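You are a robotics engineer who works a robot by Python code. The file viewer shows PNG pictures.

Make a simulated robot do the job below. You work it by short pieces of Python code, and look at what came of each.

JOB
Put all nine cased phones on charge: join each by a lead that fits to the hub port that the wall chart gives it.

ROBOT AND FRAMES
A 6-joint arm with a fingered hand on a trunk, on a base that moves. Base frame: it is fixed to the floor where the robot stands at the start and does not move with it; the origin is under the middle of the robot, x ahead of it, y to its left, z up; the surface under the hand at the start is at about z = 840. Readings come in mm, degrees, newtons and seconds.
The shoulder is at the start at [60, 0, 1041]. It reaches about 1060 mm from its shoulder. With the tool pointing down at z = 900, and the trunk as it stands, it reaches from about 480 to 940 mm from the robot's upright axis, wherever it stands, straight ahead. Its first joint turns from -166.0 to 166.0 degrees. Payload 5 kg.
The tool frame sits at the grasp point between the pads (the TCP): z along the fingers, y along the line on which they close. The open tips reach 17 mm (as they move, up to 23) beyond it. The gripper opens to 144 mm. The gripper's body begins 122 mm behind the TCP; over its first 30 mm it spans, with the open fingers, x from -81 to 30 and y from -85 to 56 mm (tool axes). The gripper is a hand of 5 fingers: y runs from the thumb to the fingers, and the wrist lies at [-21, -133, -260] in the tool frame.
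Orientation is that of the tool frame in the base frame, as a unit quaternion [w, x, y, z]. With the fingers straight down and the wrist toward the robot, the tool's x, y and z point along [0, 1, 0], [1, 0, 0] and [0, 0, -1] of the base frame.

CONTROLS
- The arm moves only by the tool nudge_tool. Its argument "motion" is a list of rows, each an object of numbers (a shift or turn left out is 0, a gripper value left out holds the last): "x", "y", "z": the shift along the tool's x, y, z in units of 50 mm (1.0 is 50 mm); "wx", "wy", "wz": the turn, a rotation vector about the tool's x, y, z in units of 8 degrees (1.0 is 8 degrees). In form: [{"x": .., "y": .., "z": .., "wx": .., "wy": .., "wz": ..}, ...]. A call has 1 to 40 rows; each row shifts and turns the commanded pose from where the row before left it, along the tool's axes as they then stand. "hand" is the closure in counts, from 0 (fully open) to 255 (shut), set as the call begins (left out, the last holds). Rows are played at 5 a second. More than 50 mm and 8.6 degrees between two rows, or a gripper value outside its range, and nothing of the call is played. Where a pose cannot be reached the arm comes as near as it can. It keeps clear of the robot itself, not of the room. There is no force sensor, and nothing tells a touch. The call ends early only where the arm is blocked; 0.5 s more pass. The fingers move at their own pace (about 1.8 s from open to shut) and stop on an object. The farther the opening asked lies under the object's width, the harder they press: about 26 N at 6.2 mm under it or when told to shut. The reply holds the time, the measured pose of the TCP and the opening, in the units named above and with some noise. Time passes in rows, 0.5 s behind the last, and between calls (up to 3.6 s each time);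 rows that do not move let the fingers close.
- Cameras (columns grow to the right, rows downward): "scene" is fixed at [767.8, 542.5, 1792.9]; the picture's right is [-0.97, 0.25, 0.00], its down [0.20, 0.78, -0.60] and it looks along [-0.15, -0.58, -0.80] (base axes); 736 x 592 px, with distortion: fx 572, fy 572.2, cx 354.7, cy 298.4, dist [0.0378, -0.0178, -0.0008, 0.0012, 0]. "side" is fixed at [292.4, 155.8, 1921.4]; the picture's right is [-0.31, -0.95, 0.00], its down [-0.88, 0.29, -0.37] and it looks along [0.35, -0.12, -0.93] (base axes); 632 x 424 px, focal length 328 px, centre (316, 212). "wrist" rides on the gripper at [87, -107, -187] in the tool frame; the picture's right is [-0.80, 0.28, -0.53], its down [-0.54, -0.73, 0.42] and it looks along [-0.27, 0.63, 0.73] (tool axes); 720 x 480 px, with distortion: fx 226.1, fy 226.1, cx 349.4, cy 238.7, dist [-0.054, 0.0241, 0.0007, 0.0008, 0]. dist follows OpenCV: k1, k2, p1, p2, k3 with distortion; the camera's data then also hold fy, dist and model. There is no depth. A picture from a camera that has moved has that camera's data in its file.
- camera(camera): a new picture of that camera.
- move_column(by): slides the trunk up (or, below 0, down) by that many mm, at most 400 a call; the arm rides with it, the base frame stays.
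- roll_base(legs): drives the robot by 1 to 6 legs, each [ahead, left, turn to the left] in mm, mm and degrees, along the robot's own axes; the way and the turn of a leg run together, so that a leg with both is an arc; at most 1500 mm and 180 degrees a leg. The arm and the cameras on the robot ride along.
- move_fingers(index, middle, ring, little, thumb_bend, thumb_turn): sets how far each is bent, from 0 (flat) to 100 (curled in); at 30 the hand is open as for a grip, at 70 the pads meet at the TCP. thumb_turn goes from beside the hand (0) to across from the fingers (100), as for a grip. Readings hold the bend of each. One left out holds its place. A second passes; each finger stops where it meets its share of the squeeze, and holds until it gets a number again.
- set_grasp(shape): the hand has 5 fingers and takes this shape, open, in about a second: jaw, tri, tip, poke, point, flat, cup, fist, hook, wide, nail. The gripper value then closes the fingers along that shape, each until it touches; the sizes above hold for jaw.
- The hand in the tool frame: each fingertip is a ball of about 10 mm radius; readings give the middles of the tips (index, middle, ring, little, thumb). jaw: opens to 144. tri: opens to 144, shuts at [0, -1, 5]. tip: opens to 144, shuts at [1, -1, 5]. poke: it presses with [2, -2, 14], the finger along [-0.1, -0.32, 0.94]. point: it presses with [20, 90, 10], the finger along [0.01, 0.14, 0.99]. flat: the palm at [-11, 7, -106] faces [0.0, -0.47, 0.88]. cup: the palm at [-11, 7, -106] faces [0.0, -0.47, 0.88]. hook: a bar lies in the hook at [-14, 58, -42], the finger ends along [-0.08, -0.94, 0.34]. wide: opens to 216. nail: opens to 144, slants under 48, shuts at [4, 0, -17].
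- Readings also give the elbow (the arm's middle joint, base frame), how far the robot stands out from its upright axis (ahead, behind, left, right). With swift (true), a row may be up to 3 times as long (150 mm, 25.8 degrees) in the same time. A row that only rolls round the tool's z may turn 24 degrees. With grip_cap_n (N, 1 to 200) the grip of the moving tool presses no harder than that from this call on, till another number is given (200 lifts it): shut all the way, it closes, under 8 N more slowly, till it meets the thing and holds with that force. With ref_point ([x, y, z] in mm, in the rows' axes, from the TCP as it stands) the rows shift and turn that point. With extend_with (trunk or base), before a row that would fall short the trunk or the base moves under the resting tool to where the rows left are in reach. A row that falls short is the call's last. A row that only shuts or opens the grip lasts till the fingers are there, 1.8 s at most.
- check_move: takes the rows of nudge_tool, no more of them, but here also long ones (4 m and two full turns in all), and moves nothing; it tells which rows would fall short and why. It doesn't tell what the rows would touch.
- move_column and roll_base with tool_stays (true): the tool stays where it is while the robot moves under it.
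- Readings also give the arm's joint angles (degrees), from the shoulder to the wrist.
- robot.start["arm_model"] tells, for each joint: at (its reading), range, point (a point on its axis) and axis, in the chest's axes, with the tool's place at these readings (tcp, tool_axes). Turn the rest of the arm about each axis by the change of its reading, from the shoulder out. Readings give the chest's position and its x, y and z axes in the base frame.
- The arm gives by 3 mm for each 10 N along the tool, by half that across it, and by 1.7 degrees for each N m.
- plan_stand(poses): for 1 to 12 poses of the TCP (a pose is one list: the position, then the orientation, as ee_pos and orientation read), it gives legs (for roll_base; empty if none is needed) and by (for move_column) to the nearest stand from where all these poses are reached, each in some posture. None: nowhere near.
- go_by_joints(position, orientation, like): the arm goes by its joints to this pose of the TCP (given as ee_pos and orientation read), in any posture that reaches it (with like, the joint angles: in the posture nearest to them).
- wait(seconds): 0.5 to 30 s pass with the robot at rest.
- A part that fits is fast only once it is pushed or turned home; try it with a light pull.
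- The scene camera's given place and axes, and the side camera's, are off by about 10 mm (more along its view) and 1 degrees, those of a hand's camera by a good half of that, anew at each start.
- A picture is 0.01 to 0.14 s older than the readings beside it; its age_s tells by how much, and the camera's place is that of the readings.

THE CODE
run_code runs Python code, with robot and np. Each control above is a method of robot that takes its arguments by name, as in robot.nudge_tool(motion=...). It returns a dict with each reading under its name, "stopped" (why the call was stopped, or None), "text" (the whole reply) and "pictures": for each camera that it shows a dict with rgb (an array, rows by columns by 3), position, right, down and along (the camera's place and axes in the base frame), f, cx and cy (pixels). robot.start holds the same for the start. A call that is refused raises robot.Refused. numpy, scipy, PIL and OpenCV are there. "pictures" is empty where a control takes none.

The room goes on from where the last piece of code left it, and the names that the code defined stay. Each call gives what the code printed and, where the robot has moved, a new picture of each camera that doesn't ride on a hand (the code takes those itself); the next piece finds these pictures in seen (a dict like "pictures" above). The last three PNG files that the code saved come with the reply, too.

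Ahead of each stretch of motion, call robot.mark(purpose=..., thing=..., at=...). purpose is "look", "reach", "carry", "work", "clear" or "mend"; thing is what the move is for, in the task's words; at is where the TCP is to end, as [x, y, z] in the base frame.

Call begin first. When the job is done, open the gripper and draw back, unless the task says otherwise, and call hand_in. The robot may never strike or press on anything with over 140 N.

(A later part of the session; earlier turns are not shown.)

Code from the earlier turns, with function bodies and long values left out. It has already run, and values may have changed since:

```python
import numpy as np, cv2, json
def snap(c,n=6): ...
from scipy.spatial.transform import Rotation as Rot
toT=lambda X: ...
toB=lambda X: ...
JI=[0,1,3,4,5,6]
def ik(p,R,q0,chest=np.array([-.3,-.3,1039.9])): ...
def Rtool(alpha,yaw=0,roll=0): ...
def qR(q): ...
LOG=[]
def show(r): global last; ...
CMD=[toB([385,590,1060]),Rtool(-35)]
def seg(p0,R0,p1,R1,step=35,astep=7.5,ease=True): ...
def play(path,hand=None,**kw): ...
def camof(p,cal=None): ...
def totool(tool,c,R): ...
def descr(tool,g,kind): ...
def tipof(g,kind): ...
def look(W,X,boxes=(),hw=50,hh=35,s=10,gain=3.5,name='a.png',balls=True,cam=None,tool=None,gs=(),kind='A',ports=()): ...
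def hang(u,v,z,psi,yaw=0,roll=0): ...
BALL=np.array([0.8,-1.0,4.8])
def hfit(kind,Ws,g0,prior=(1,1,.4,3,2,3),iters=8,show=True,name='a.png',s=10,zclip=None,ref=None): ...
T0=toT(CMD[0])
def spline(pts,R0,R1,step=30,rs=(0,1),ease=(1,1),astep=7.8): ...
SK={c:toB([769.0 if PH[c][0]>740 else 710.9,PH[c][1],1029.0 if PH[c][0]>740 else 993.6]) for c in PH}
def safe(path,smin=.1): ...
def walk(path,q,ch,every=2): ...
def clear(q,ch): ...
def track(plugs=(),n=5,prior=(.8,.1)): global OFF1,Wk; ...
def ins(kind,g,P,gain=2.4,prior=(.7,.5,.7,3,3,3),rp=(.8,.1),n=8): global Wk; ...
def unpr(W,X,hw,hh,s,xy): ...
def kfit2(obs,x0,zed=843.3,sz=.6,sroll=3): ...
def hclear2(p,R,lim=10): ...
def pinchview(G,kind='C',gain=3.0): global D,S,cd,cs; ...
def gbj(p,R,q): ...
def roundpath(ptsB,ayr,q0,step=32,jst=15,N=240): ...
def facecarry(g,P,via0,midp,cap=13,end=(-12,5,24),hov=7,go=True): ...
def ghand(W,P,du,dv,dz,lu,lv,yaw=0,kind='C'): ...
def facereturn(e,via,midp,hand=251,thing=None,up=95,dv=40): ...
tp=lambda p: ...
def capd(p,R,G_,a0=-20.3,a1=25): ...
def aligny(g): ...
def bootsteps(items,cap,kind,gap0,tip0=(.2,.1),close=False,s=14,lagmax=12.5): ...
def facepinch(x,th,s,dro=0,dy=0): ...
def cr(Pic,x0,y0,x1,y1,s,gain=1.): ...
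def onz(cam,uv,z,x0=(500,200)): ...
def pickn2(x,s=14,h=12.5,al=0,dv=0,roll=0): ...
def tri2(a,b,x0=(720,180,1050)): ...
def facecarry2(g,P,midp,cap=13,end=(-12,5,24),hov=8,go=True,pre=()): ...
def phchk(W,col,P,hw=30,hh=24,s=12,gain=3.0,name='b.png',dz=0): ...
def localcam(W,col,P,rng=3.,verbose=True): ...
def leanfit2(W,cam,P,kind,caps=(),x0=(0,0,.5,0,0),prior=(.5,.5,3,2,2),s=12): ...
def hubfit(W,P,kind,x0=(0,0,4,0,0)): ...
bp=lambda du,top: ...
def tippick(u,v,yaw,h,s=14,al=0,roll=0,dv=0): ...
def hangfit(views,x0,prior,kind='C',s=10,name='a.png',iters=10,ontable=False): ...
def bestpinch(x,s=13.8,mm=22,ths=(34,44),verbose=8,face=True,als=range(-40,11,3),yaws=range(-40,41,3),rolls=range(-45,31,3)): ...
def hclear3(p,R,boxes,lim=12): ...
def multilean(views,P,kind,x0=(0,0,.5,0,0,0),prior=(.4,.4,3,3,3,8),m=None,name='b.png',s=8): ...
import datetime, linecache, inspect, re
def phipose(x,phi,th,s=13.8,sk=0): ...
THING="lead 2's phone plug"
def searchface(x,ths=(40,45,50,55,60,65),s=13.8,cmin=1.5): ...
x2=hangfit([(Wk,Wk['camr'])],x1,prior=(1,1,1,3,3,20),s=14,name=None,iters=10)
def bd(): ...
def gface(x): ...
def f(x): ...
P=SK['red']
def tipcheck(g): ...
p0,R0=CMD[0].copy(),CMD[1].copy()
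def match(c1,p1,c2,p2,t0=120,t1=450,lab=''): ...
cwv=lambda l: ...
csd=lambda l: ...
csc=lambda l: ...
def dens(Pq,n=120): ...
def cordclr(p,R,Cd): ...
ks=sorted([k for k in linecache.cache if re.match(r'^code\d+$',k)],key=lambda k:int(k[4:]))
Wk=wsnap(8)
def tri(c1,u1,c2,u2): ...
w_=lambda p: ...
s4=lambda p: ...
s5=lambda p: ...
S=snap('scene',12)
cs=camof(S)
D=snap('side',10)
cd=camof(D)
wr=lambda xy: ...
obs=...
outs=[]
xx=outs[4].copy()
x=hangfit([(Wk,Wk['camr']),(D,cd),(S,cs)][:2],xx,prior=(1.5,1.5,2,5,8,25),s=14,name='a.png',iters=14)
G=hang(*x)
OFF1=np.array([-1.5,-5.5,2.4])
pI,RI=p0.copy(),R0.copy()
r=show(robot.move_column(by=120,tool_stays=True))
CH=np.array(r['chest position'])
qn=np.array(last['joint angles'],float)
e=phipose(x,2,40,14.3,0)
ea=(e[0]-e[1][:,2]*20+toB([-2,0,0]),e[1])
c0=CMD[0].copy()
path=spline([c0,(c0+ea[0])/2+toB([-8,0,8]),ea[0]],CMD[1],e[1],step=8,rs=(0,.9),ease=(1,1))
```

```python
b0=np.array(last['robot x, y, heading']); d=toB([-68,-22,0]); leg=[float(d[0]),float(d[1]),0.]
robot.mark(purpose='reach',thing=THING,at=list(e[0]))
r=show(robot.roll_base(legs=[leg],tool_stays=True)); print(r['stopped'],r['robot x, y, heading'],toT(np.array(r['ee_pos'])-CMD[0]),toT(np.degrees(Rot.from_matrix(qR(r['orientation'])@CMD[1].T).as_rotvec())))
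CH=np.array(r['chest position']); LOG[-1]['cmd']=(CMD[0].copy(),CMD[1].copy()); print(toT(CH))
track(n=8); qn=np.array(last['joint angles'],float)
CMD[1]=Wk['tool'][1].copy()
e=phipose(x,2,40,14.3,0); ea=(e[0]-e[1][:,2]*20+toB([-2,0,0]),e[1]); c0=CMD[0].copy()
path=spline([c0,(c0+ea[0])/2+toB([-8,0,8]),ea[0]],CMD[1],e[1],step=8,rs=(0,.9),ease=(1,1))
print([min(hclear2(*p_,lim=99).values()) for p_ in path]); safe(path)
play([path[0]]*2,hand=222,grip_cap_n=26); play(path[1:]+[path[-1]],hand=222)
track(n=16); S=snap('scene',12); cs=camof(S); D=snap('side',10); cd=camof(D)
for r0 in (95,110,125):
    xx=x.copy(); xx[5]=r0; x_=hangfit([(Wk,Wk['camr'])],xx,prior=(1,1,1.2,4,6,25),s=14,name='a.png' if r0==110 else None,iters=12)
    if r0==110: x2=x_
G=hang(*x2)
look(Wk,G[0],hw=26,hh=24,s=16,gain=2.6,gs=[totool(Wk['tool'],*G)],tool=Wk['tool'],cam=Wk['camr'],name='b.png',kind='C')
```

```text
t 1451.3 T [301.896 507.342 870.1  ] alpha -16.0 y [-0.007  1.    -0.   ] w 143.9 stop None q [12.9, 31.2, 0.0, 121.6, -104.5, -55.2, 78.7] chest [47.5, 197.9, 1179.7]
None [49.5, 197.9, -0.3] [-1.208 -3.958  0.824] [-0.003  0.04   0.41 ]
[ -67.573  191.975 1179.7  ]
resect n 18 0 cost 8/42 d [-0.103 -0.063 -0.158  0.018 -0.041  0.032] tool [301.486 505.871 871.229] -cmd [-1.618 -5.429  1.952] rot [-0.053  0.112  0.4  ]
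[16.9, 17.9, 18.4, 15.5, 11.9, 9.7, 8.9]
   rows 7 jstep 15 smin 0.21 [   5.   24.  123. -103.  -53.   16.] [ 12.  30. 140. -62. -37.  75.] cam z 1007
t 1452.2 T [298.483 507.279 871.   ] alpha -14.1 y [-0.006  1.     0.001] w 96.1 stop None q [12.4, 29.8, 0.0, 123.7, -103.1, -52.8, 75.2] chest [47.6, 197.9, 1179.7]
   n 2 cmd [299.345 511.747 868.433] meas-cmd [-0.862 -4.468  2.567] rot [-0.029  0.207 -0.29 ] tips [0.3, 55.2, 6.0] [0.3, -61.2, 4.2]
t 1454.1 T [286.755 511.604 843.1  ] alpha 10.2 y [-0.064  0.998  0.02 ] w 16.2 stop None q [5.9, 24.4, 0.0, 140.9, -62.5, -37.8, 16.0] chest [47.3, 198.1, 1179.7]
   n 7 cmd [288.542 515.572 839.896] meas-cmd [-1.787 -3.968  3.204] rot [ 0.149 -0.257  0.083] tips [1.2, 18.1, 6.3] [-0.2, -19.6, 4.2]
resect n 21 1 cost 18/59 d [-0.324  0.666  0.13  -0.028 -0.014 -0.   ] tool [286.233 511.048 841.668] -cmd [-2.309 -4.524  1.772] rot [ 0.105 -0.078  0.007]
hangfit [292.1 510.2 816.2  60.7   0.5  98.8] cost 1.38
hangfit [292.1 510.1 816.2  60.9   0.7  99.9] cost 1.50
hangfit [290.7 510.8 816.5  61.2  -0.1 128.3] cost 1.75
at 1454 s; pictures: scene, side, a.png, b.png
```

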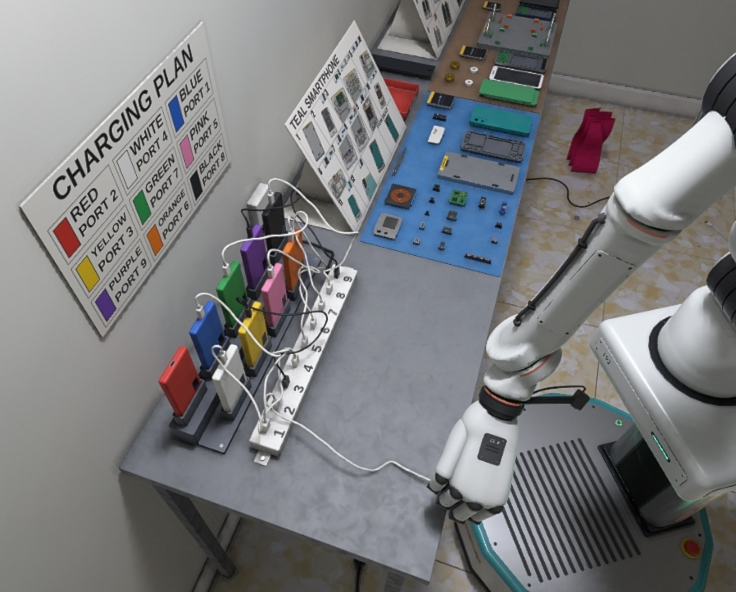

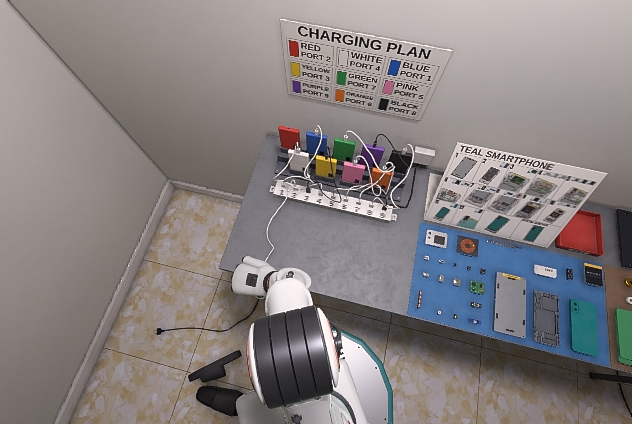

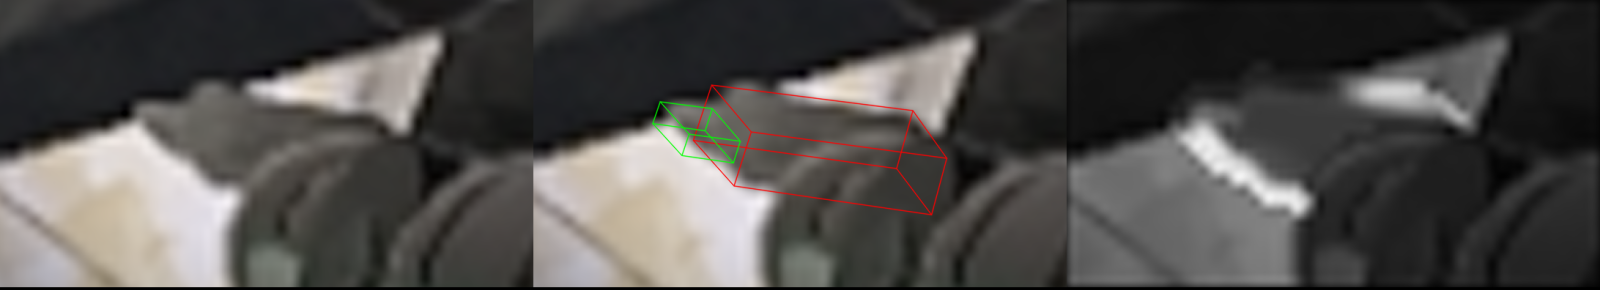

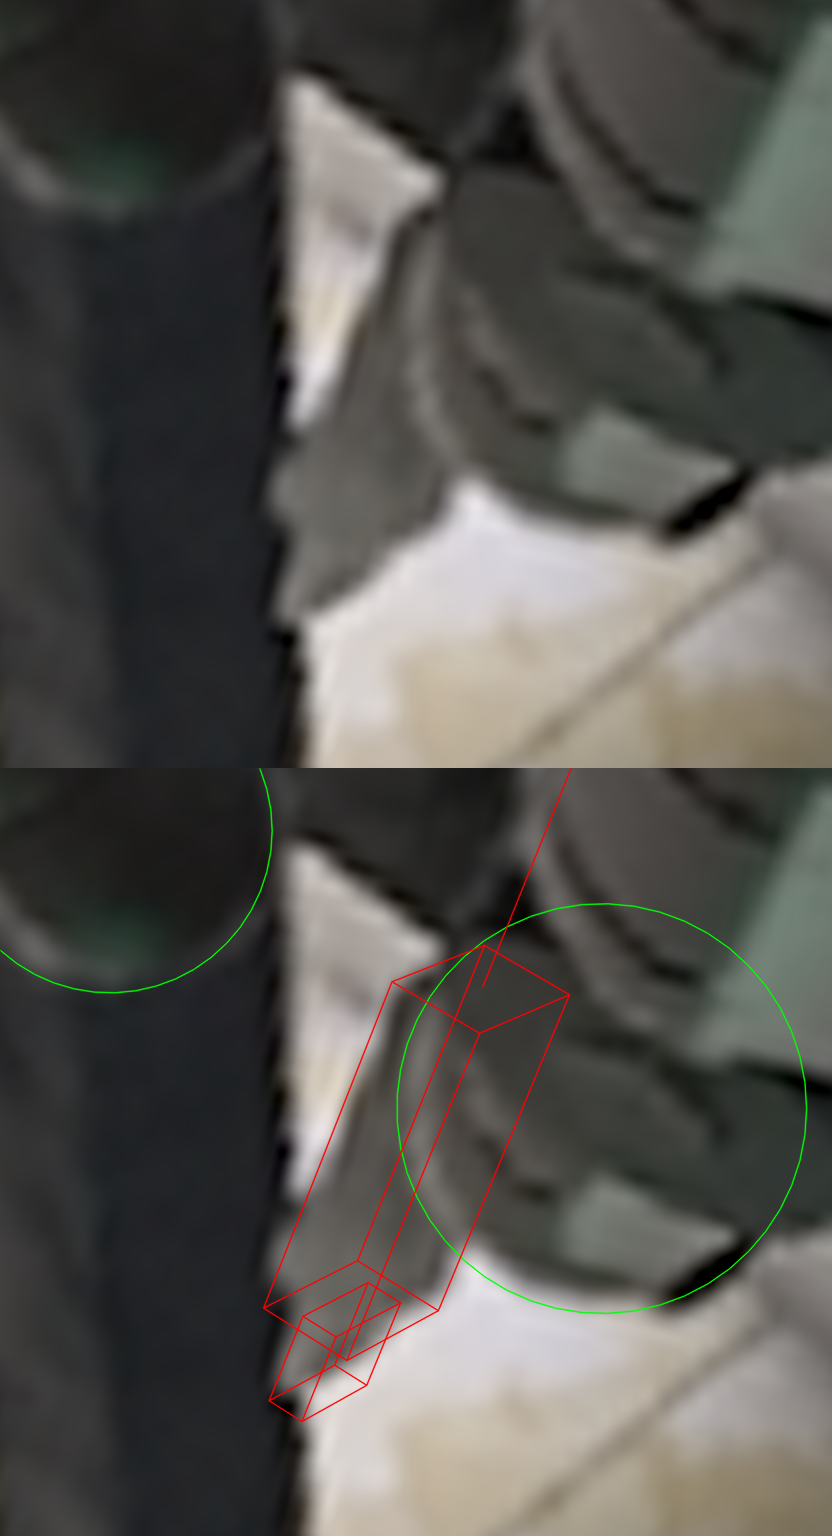

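```python
Xl=G[0].copy(); wl=lambda xy:np.ravel(unpr(Wk,Xl,26,24,16,xy))
obs2=obs+[(Wk['camr'],wl((362,503)),(-11.9,0,0)),(Wk['camr'],wl((335,592)),(-18.4,0,0))]
xk=kfit2(obs2,np.r_[x2[:5],0],sz=1e3,sroll=1e4); outs=[]
for r0 in (100,112,124):
    xx=xk.copy(); xx[5]=r0; outs.append(hangfit([(Wk,Wk['camr'])],xx,prior=(.8,.8,1.5,3,5,20),s=14,name='a.png' if r0==112 else None,iters=14))
x3=outs[1]; G=hang(*x3)
look(Wk,Xl,hw=26,hh=24,s=16,gain=2.6,gs=[totool(Wk['tool'],*G)],tool=Wk['tool'],cam=Wk['camr'],name='b.png',kind='C',balls=False)
for phi in (0,4,8):
    e=phipose(x3,phi,40,14.3,0); print(phi,hclear2(*e,8),ik(*e,np.array(last['joint angles'],float),CH)[0][JI].round())
```

```text
kfit [291.1 507.9 818.9  65.2 -16.7   0. ] res [-0.  -0.4  1.2 -0.8  0.7  0.   0.1 -0.9 -0.2 -1.4 -1.1  0.2 -0.5 -0.6] [0. 0.]
hangfit [290.7 508.2 818.9  65.7 -14.5 106.9] cost 1.36
hangfit [290.7 508.4 818.6  65.9 -14.8 108.1] cost 1.32
hangfit [290.6 508.1 819.   65.8 -14.7 107.6] cost 1.39
0 {1: 7.2, 17: 3.0, 19: 3.0, 20: 3.6} [ -4.  26. 146. -12. -37. -11.]
4 {17: 4.1, 19: 5.1, 20: 6.3} [ -2.  27. 146. -19. -41.  -9.]
8 {16: 7.7, 17: 5.3, 19: 7.1} [  1.  28. 146. -25. -44.  -7.]
at 1454 s; pictures: a.png, b.png
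```

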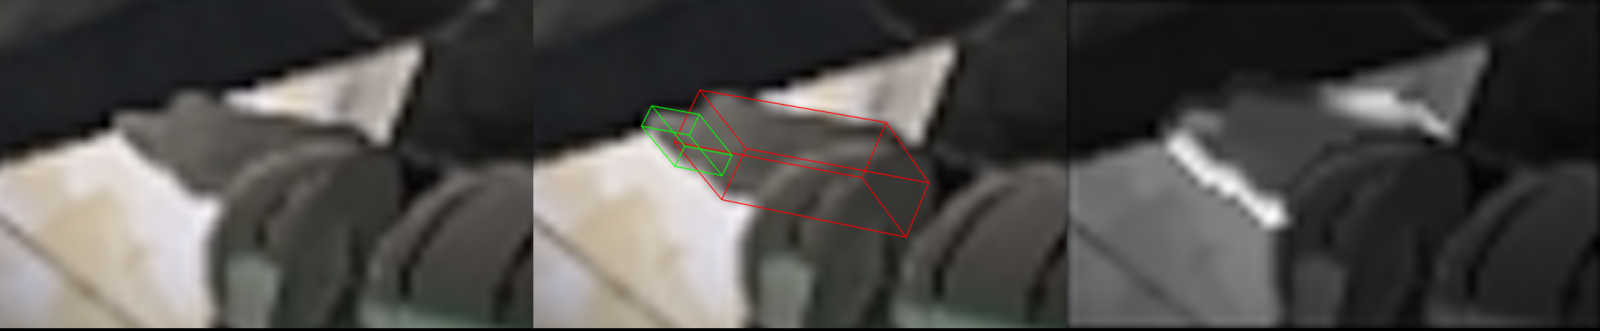

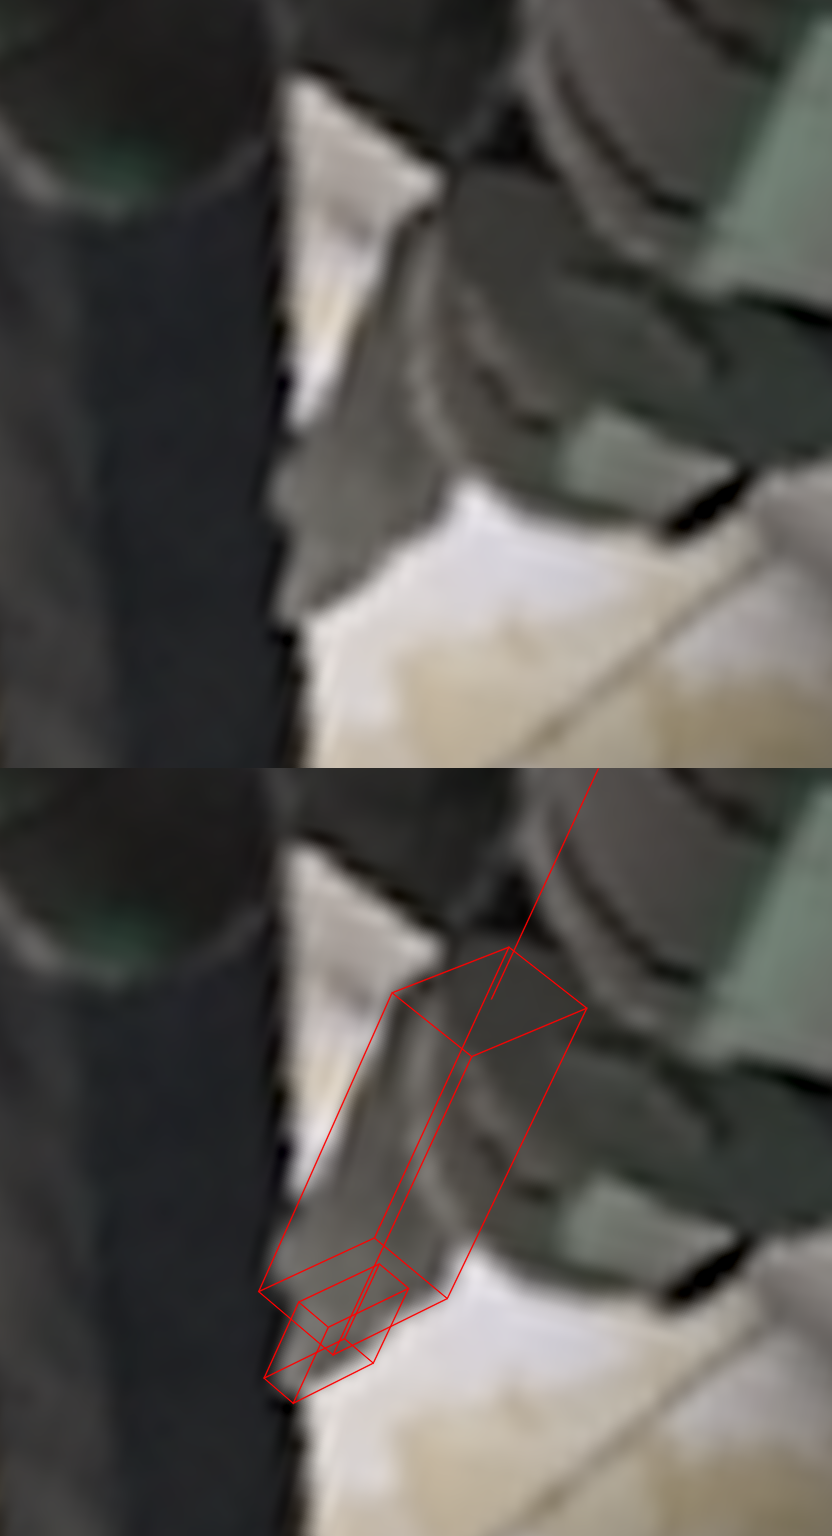

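```python
qn=np.array(last['joint angles'],float); cand=[]
for th in (34,36,38,40):
    for phi in (10,14,18):
        e=phipose(x3,phi,th,14.6,0); q=ik(*e,qn,CH)[0]; c_=min(hclear2(*e,lim=99).values()); print(th,phi,hclear2(*e,6),q[JI].round())
        if c_>=2.5 and q[JI][2]<144.3: cand.append((-abs(th-38)-abs(phi-18)*.4,th,phi))
_,th,phi=max(cand); print(th,phi); e=phipose(x3,phi,th,14.6,0)
path=seg(CMD[0],CMD[1],e[0],e[1],step=6); print([min(hclear2(*p_,lim=99).values()) for p_ in path])
robot.mark(purpose='reach',thing=THING,at=list(e[0])); play(safe(path+[path[-1]]),hand=222)
pinchview(G,gain=3.2)
```

```text
34 10 {17: 5.9} [  5.  28. 143. -42. -42.   6.]
34 14 {16: 5.9} [  8.  29. 142. -47. -45.   7.]
34 18 {16: 4.7, 18: 4.9} [ 10.  31. 141. -52. -48.   8.]
36 10 {17: 5.8} [  5.  28. 144. -37. -43.   2.]
36 14 {16: 5.9} [  7.  29. 143. -42. -46.   3.]
36 18 {16: 4.8, 18: 5.4} [  9.  30. 142. -47. -49.   4.]
38 10 {17: 5.8} [  3.  28. 145. -32. -44.  -2.]
38 14 {16: 5.9} [  6.  29. 144. -38. -47.  -1.]
38 18 {16: 4.8, 18: 5.8} [  8.  30. 143. -43. -50.  -0.]
40 10 {17: 5.7} [  2.  28. 146. -27. -45.  -6.]
40 14 {16: 6.0} [  5.  29. 145. -33. -48.  -5.]
40 18 {16: 4.8} [  8.  30. 145. -38. -51.  -4.]
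38 18
[8.7, 7.2, 5.7, 4.8]
   rows 5 jstep 6 smin 0.22 [  6.  26. 141. -58. -50.  -0.] [  8.  30. 143. -43. -39.  12.] cam z 968
t 1455.4 T [292.153 508.782 824.7  ] alpha 14.9 y [-0.029  0.992  0.125] w 18.1 stop None q [9.2, 29.7, 0.0, 144.0, -43.6, -49.7, -0.6] chest [47.3, 198.0, 1179.7]
   n 5 cmd [293.63  512.965 824.213] meas-cmd [-1.478 -4.183  0.487] rot [-0.044 -0.004 -0.074] tips [1.2, 18.7, 6.1] [0.0, -21.4, 4.5]
resect n 19 1 cost 14/57 d [-1.878 -0.533 -0.452 -0.049 -0.021  0.041] tool [292.091 507.491 825.207] -cmd [-1.54  -5.475  0.994] rot [-0.072 -0.065 -0.015]
balls in plug [array([  1.1,  -1.5, -18.6]), array([ 3.1, -1.3, 21.5]), array([ 2.4, -0.9,  1.1])]
at 1455 s; pictures: scene, side, b.png, a.png
```

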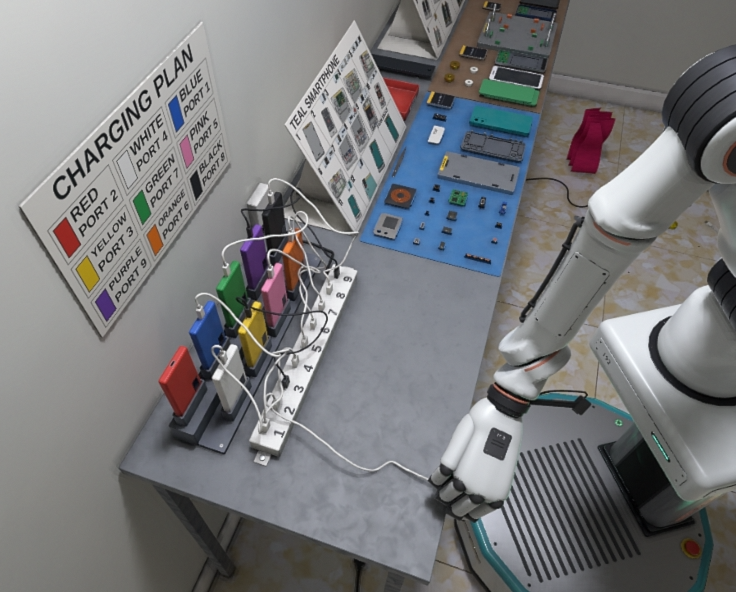

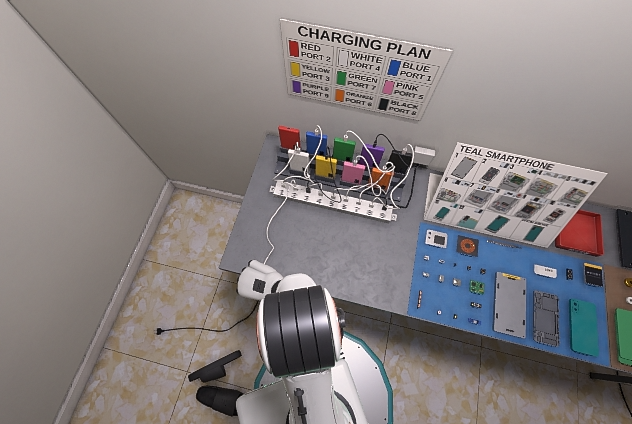

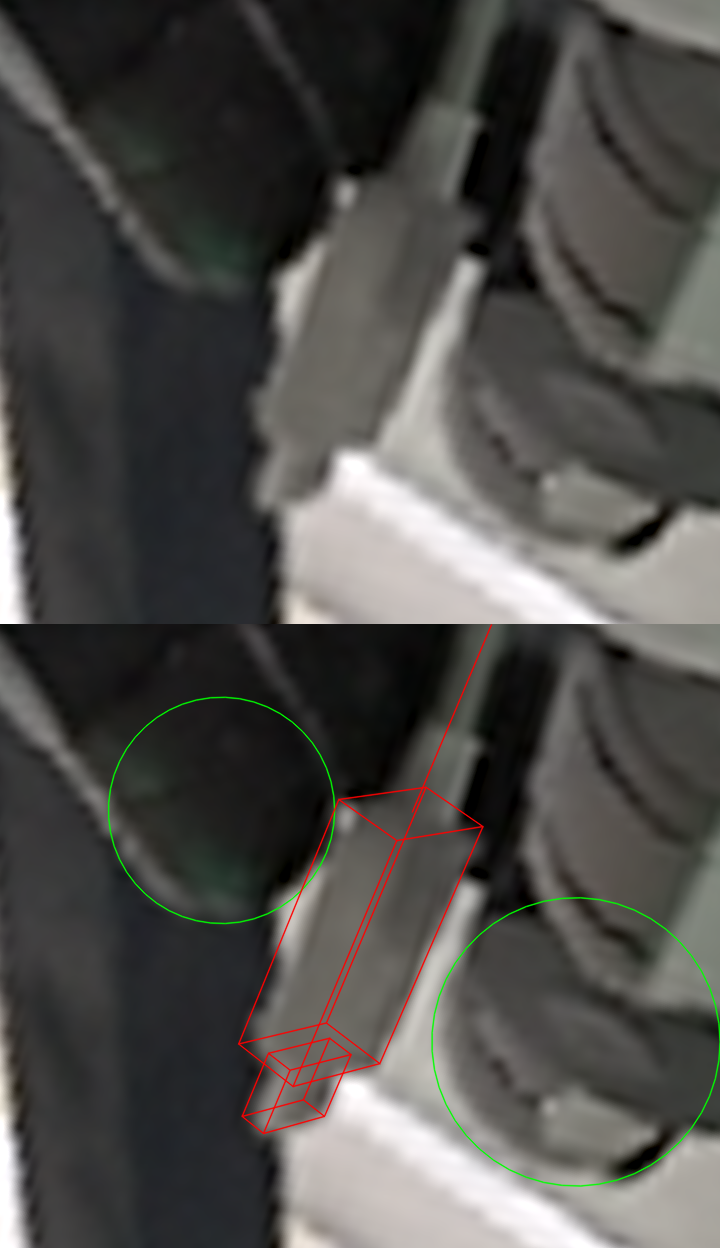

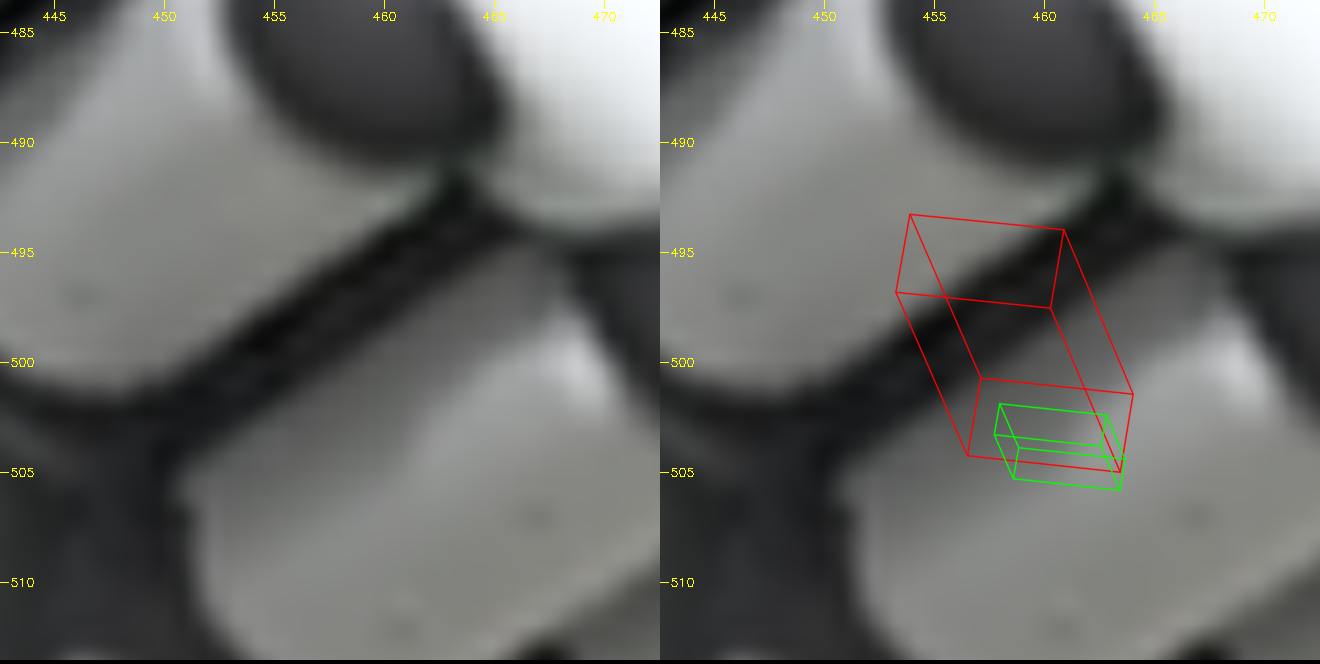

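```python
x4=hangfit([(Wk,Wk['camr'])],x3,prior=(.7,.7,1.0,3,5,15),s=14,name=None,iters=12); G=hang(*x4)
b_=G[1].T@(Wk['tool'][0]+Wk['tool'][1]@BALL-G[0]); print(b_.round(1))
pe=CMD[0]+G[1]@(np.array([2.7,0,.2])-b_); Rc=CMD[1].copy()
robot.mark(purpose='reach',thing=THING,at=list(pe))
play([(pe,Rc)]*2,hand=222); track(n=10); b_=G[1].T@(Wk['tool'][0]+Wk['tool'][1]@BALL-G[0]); print('now',b_.round(1))
play([(pe,Rc)]*3,hand=255,grip_cap_n=12); print('ball distance',bd())
track(n=20); ft=np.array(Wk['read']['fingertips'])
g0=totool(Wk['tool'],*G); nb=ft[0]-ft[4]; nb/=np.linalg.norm(nb); bm=ft[4]+nb*(np.linalg.norm(ft[0]-ft[4])/2+.4)
t=g0[1][:,0]; th0=np.degrees(np.arctan2(-t[0],-t[2])); g0=gface([14.4,0,th0,0,0])
g=hfit('C',[Wk],g0,prior=(1.2,1.2,.5,3,4,5),iters=12); descr(Wk['tool'],g,'C'); t=g[1][:,0]; print('th',th0,np.degrees(np.arctan2(-t[0],-t[2])),t)
look(Wk,Wk['tool'][0]+Wk['tool'][1]@g[0],hw=24,hh=24,s=16,gain=3.4,gs=[g],tool=Wk['tool'],cam=Wk['camr'],name='b.png',kind='C')
```

```text
hangfit [290.7 507.9 818.3  65.7 -13.3 107.6] cost 1.60
[ 2.6 -0.9  0.6]
t 1456.0 T [292.854 509.355 825.9  ] alpha 14.9 y [-0.031  0.992  0.123] w 18.1 stop None q [9.0, 29.6, 0.0, 144.1, -43.5, -49.6, -0.5] chest [47.3, 198.0, 1179.7]
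   n 2 cmd [292.847 513.258 824.647] meas-cmd [ 0.007 -3.903  1.253] rot [-0.165 -0.049  0.019] tips [1.2, 18.7, 6.1] [0.0, -21.4, 4.5]
resect n 19 1 cost 15/57 d [-0.527 -0.322 -1.918 -0.007  0.045  0.097] tool [290.745 507.866 825.484] -cmd [-2.102 -5.392  0.837] rot [-0.125 -0.032 -0.027]
now [2.3 0.4 0.1]
t 1457.9 T [292.716 509.385 825.9  ] alpha 14.9 y [-0.029  0.992  0.123] w 5.1 stop None q [9.0, 29.6, 0.0, 144.1, -43.5, -49.6, -0.5] chest [47.3, 198.0, 1179.7]
   n 3 cmd [292.847 513.258 824.647] meas-cmd [-0.131 -3.873  1.253] rot [-0.153 -0.037 -0.09 ] tips [2.0, 9.5, 5.8] [-0.8, -14.5, 4.7]
ball distance 24.2
resect n 20 1 cost 16/58 d [-0.037 -0.234 -1.904  0.003  0.027  0.088] tool [290.984 508.018 825.856] -cmd [-1.863 -5.24   1.209] rot [-0.129 -0.011 -0.018]
hfit d [-0.149  0.1    0.016 -0.211  2.019  1.713] cost 1.51 tip [13.944 -3.728 21.498] balls [ 2.2 -0.2 11.8] [  3.1  -0.1 -12.4]
   centre [290.824 506.622 817.901] tip [283.093 507.096 801.211] axis [42.  -2.6 90.7] wide [ 90.   13.6 -41.3]
th 38.383518257609765 39.831979217965156 [-0.639  0.074 -0.766]
at 1458 s; pictures: scene, side, a.png, b.png
```

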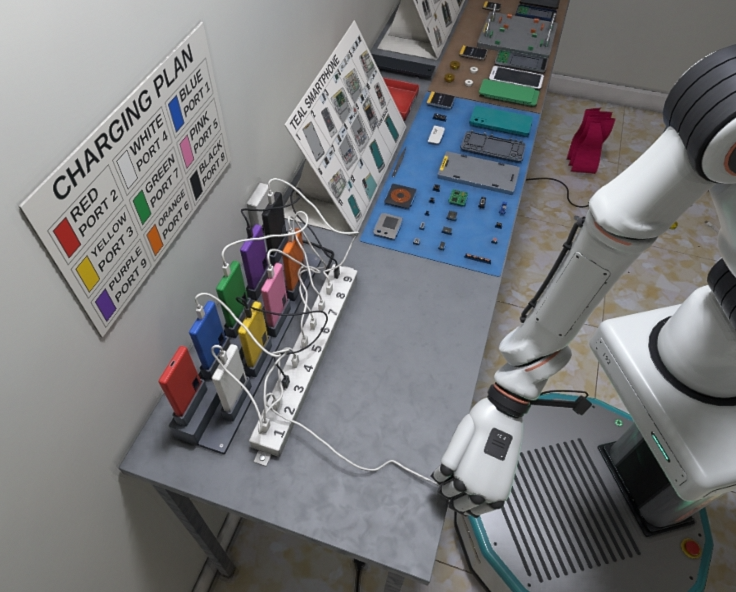

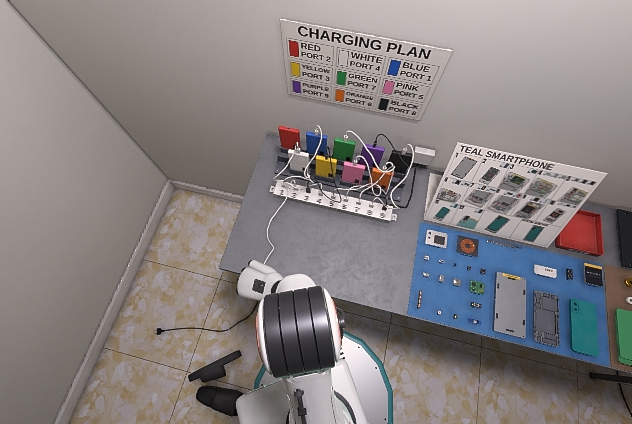

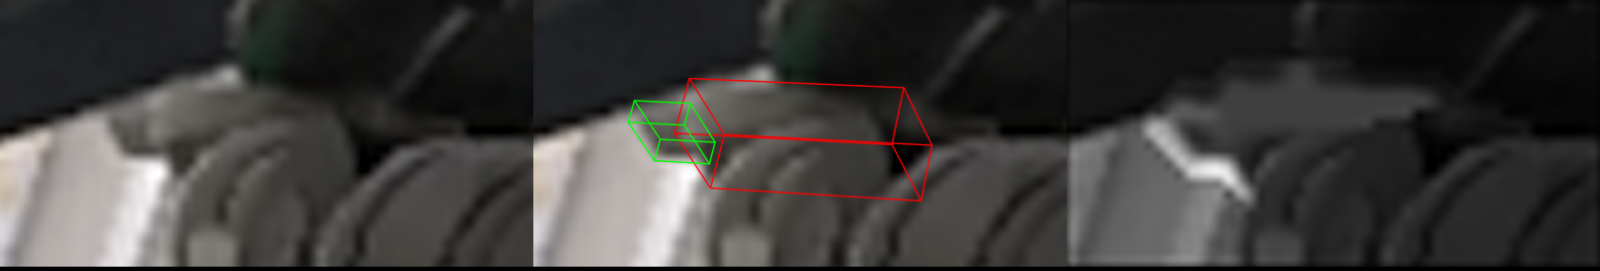

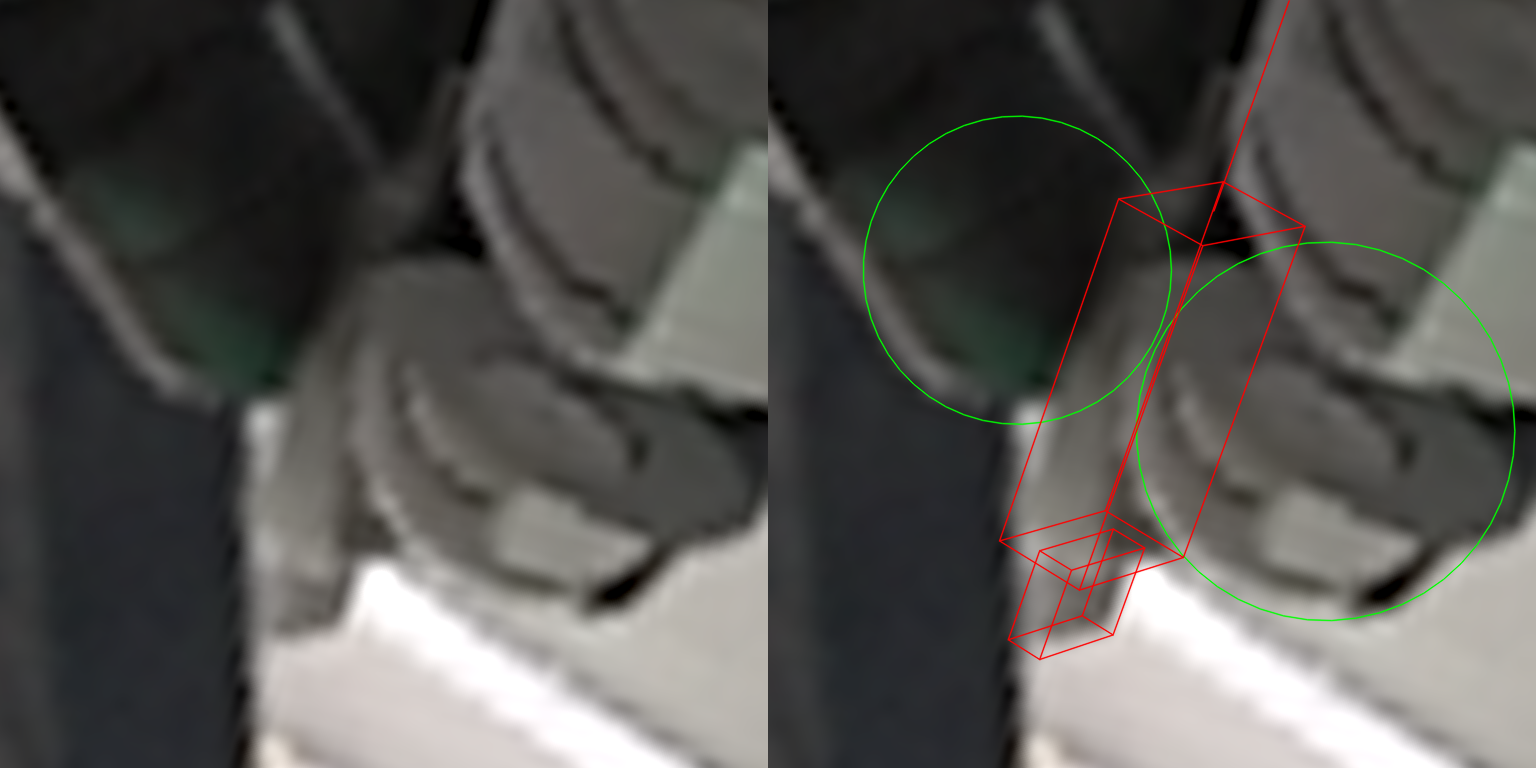

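```python
c0=CMD[0].copy()
pre=spline([c0,c0+toB([-1,0,22]),c0+toB([8,-4,66]),toB((345,488,960))],CMD[1],Rtool(-6,-3,12),step=22,rs=(0,.8),ease=(1,1))
print([min(hclear2(*p_,lim=99).values()) for p_ in pre],[toT(p_+toB(OFF1)+R_@tipof(g,'C')).round().tolist() for p_,R_ in pre]); walk(pre,last['joint angles'],CH,0); safe(pre)
robot.mark(purpose='carry',thing=THING,at=list(SK['red']+[0,0,30]))
play(pre,hand=255,grip_cap_n=13); print('ball distance',bd())
track(n=6); T0=(Wk['tool'][0].copy(),Wk['tool'][1].copy())
d=toB([72,22,0]); r=show(robot.roll_base(legs=[[float(d[0]),float(d[1]),0.]])); print(r['stopped'],r['robot x, y, heading'])
CH=np.array(r['chest position']); CMD[0]=CMD[0]+d; LOG[-1]['cmd']=(CMD[0].copy(),CMD[1].copy())
track(n=16); CMD[0]=Wk['tool'][0]-toB([-.8,-3.0,2.0]); CMD[1]=Wk['tool'][1]@T0[1].T@pre[-1][1]; LOG[-1]['cmd']=(CMD[0].copy(),CMD[1].copy()); print(toT(CH),bd())
g=hfit('C',[Wk],g,prior=(1,1,.5,3,3,4),iters=12); t=g[1][:,0]; print('th',np.degrees(np.arctan2(-t[0],-t[2])),t)
look(Wk,Wk['tool'][0]+Wk['tool'][1]@g[0],hw=24,hh=20,s=16,gain=3.0,gs=[g],tool=Wk['tool'],cam=Wk['camr'],name='b.png',kind='C')
RwF=facecarry2(g,P,(614,490,1152),end=(-10,5,40),go=False,hov=9); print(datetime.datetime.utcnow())
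```

```text
Traceback (most recent call last):
  File "code883", line 3, in <module>
    print([min(hclear2(*p_,lim=99).values()) for p_ in pre],[toT(p_+toB(OFF1)+R_@tipof(g,'C')).round().tolist() for p_,R_ in pre]); walk(pre,last['joint angles'],CH,0); safe(pre)
           ~~~^^^^^^^^^^^^^^^^^^^^^^^^^^^^^^
ValueError: min() iterable argument is empty
at 1458 s; pictures: none, as the robot has not moved
```

```python
print([min(hclear2(*p_,lim=99).values(),default=99) for p_ in pre],[toT(p_+toB(OFF1)+R_@tipof(g,'C')).round().tolist() for p_,R_ in pre]); walk(pre,last['joint angles'],CH,0); safe(pre)
robot.mark(purpose='carry',thing=THING,at=list(SK['red']+[0,0,30]))
play(pre,hand=255,grip_cap_n=13); print('ball distance',bd())
track(n=6); T0=(Wk['tool'][0].copy(),Wk['tool'][1].copy())
d=toB([72,22,0]); r=show(robot.roll_base(legs=[[float(d[0]),float(d[1]),0.]])); print(r['stopped'],r['robot x, y, heading'])
CH=np.array(r['chest position']); CMD[0]=CMD[0]+d; LOG[-1]['cmd']=(CMD[0].copy(),CMD[1].copy())
track(n=16); CMD[0]=Wk['tool'][0]-toB([-.8,-3.0,2.0]); CMD[1]=Wk['tool'][1]@T0[1].T@pre[-1][1]; LOG[-1]['cmd']=(CMD[0].copy(),CMD[1].copy()); print(toT(CH),bd())
g=hfit('C',[Wk],g,prior=(1,1,.5,3,3,4),iters=12); t=g[1][:,0]; print('th',np.degrees(np.arctan2(-t[0],-t[2])),t)
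look(Wk,Wk['tool'][0]+Wk['tool'][1]@g[0],hw=24,hh=20,s=16,gain=3.0,gs=[g],tool=Wk['tool'],cam=Wk['camr'],name='b.png',kind='C')
RwF=facecarry2(g,P,(614,490,1152),end=(-10,5,40),go=False,hov=9)
```

```text
[6.1, 7.0, 16.5, 32.7, 50.5, 67.5, 82.1, 93.7, 99] [[282.0, 507.0, 812.0], [281.0, 507.0, 828.0], [282.0, 507.0, 847.0], [286.0, 505.0, 868.0], [294.0, 501.0, 889.0], [303.0, 496.0, 907.0], [313.0, 491.0, 922.0], [321.0, 487.0, 933.0], [327.0, 484.0, 941.0]]
  min {'slab': 2, 'leg': 85, 'slip': 769, 'hub': 225, 'ph': 268, 'wall': 409, 'ph2': 318, 'cords': 107, 'base': 545, 'floor': 840}
   rows 9 jstep 13 smin 0.25 [  9.  18. 128. -93. -62.   4.] [ 22.  28. 144. -47. -48.  68.] cam z 981
t 1460.2 T [343.26  484.074 960.5  ] alpha -5.4 y [0.048 0.976 0.212] w 2.1 stop None q [22.7, 18.1, 0.0, 128.2, -93.6, -63.2, 67.7] chest [47.3, 197.7, 1179.7]
   n 9 cmd [345. 488. 960.] meas-cmd [-1.74  -3.926  0.5  ] rot [ 0.234 -0.121  0.188] tips [2.4, 10.1, 5.8] [0.5, -13.3, 4.5]
ball distance 23.5
resect n 20 2 cost 14/69 d [-0.064 -0.427  1.747  0.012 -0.009  0.069] tool [343.283 483.33  961.817] -cmd [-1.717 -4.67   1.817] rot [ 0.219 -0.007  0.198]
t 1461.5 T [416.23  505.299 959.8  ] alpha -5.6 y [0.048 0.976 0.211] w 2.3 stop None q [22.6, 18.1, 0.0, 128.2, -93.6, -63.1, 67.7] chest [118.8, 179.3, 1180.1]
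None [118.4, 174.4, 0.2]
resect n 19 2 cost 19/72 d [-0.967 -1.436  0.36  -0.067 -0.058  0.041] tool [415.916 505.697 961.07 ] -cmd [-1.084 -4.303  1.07 ] rot [0.189 0.052 0.171]
[   2.399  215.072 1180.1  ] 23.8
hfit d [-0.107  0.175 -0.148  0.357  1.475  1.835] cost 1.27 tip [14.349 -3.436 21.307] balls [ 1.8 -0.6 12.6] [  3.6  -2.6 -11. ]
th 41.754256984277475 [-0.665  0.05  -0.745]
(40, -50, 22) 25 0.081 [  -7.   -7.   41.  -94.  -93. -112.] [ 22.  58. 139. 151. -14.  68.] [  -5.   58.   41.  151.  -93. -112.]
(38, -50, 26) 24 0.112 [  -7.   -7.   41.  -94.  -93. -112.] [ 22.  58. 140. 151. -20.  68.] [  -5.   58.   41.  151.  -93. -112.]
[[644, 495, 1134], [666, 497, 1134], [685, 502, 1130], [703, 507, 1122], [718, 512, 1111], [732, 518, 1100], [744, 523, 1090], [753, 527, 1082], [760, 530, 1076], [762, 530, 1070], [764, 529, 1061], [766, 527, 1051], [769, 526, 1041], [770, 525, 1036]]
  min {'slab': 120, 'leg': 183, 'slip': 952, 'hub': 183, 'ph': 48, 'wall': 13, 'ph2': 17, 'cords': 64, 'base': 690, 'floor': 979}
   rows 29 jstep 15 smin 0.11 [  -7.   -7.   41.  -92.  -93. -112.] [ 22.  61. 140. 151. -20.  67.] cam z 1137
at 1462 s; pictures: scene, side, a.png, b.png
```

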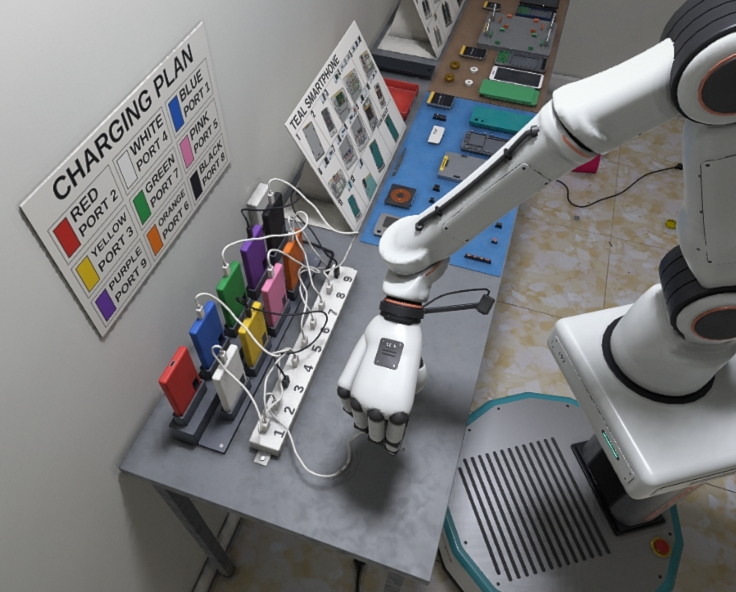

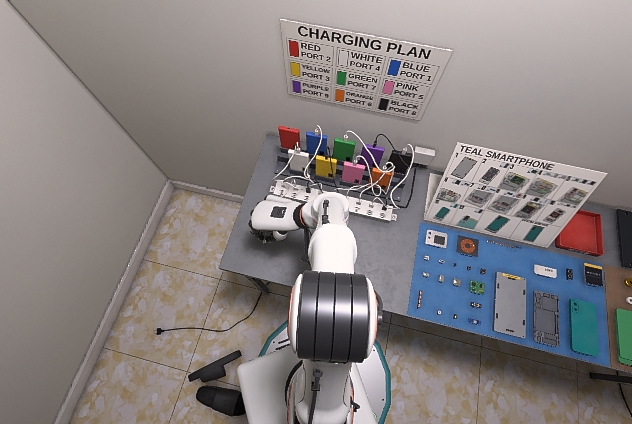

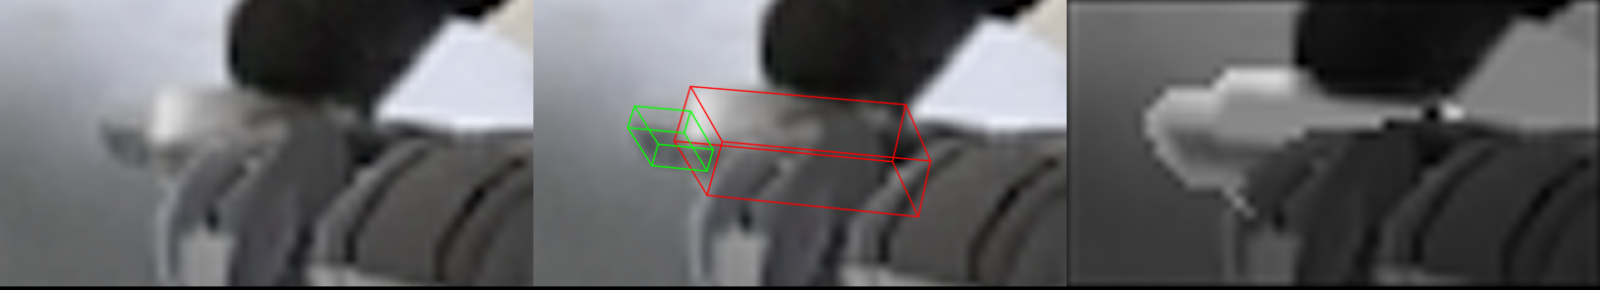

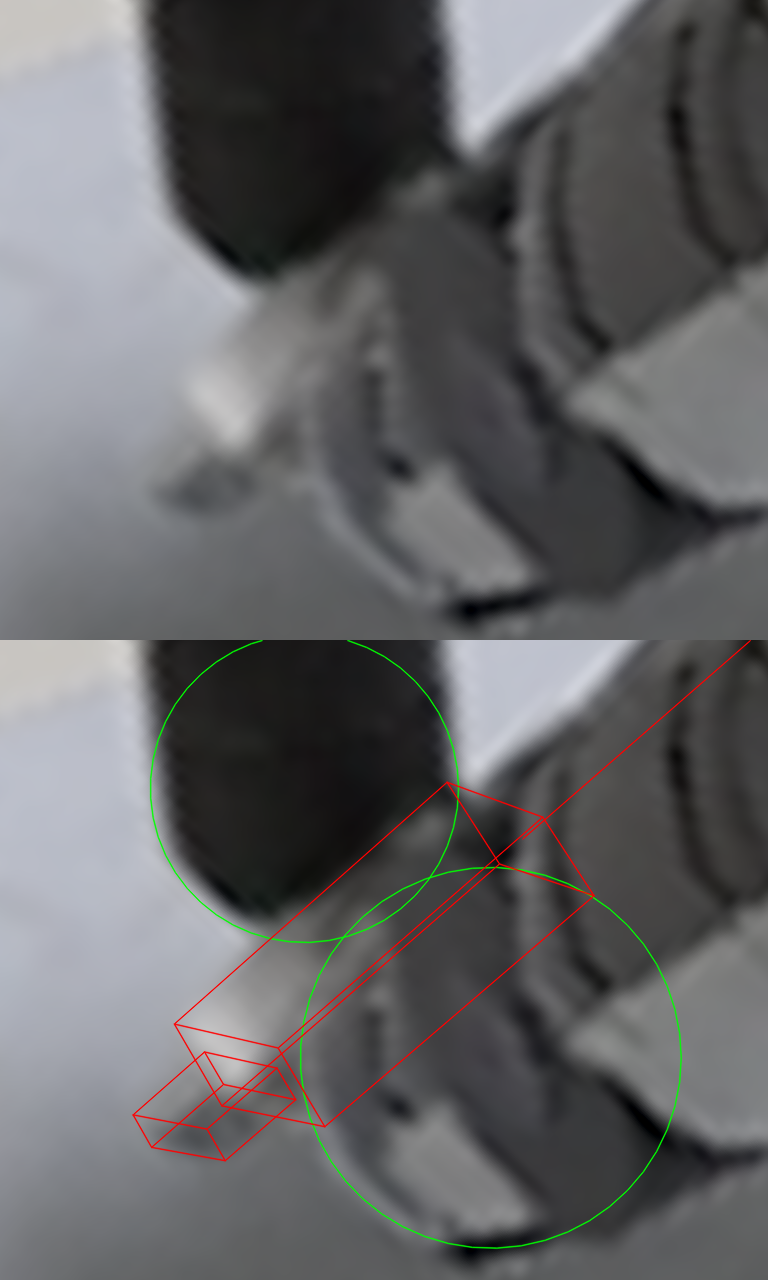

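```python
RwF=facecarry2(g,P,(614,490,1152),end=(-10,5,40),go=True,hov=9)
print('ball distance',bd())
g=ins('C',g,P,n=20); tipcheck(g); t=g[1][:,0]; print('th',np.degrees(np.arctan2(-t[0],-t[2])),t)
```

```text
(40, -50, 22) 25 0.081 [  -7.   -7.   41.  -94.  -93. -112.] [ 22.  58. 139. 151. -14.  68.] [  -5.   58.   41.  151.  -93. -112.]
(38, -50, 26) 24 0.112 [  -7.   -7.   41.  -94.  -93. -112.] [ 22.  58. 140. 151. -20.  68.] [  -5.   58.   41.  151.  -93. -112.]
[[644, 495, 1134], [666, 497, 1134], [685, 502, 1130], [703, 507, 1122], [718, 512, 1111], [732, 518, 1100], [744, 523, 1090], [753, 527, 1082], [760, 530, 1076], [762, 530, 1070], [764, 529, 1061], [766, 527, 1051], [769, 526, 1041], [770, 525, 1036]]
  min {'slab': 120, 'leg': 183, 'slip': 952, 'hub': 183, 'ph': 48, 'wall': 13, 'ph2': 17, 'cords': 64, 'base': 690, 'floor': 979}
   rows 29 jstep 15 smin 0.11 [  -7.   -7.   41.  -92.  -93. -112.] [ 22.  61. 140. 151. -20.  67.] cam z 1137
t 1468.6 T [ 771.478  525.902 1066.2  ] alpha 0.2 y [ 0.997 -0.058  0.055] w 2.7 stop None q [-4.5, 58.7, 0.0, 45.3, 148.3, -88.4, -110.7] chest [122.5, 178.5, 1179.4]
   n 30 cmd [ 772.46   528.745 1061.391] meas-cmd [-0.982 -2.843  4.809] rot [ 0.259 -0.288  0.164] tips [2.4, 10.1, 5.8] [2.4, -13.2, 3.9]
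ball distance 23.4
resect n 6 9 cost 80/226 d [-0.608  0.383  0.531 -0.032  0.069  0.019] tool [ 771.068  525.99  1065.187] -cmd [-1.392 -2.755  3.796] rot [ 0.249 -0.241  0.092]
hfit d [ 0.046 -0.071  0.45  -1.64   2.961  2.293] cost 1.31 tip [14.993 -2.074 20.71 ] balls [ 1.1 -1.  12.2] [  2.4  -3.  -11. ]
   centre [ 769.193  522.742 1058.02 ] tip [ 770.23   523.546 1039.667] axis [-5.6 -4.4 99.7] wide [ -2.6 -99.9  -4.5]
   tip-target [ 1.23 -1.35 10.67]
global [ 1.23 -1.35 10.67] local [ 1.42 -1.6  10.2 ] lat -0.48 -0.53
th 44.18114433232694 [-0.697  0.001 -0.717]
at 1469 s; pictures: scene, side, a.png, b.png
```

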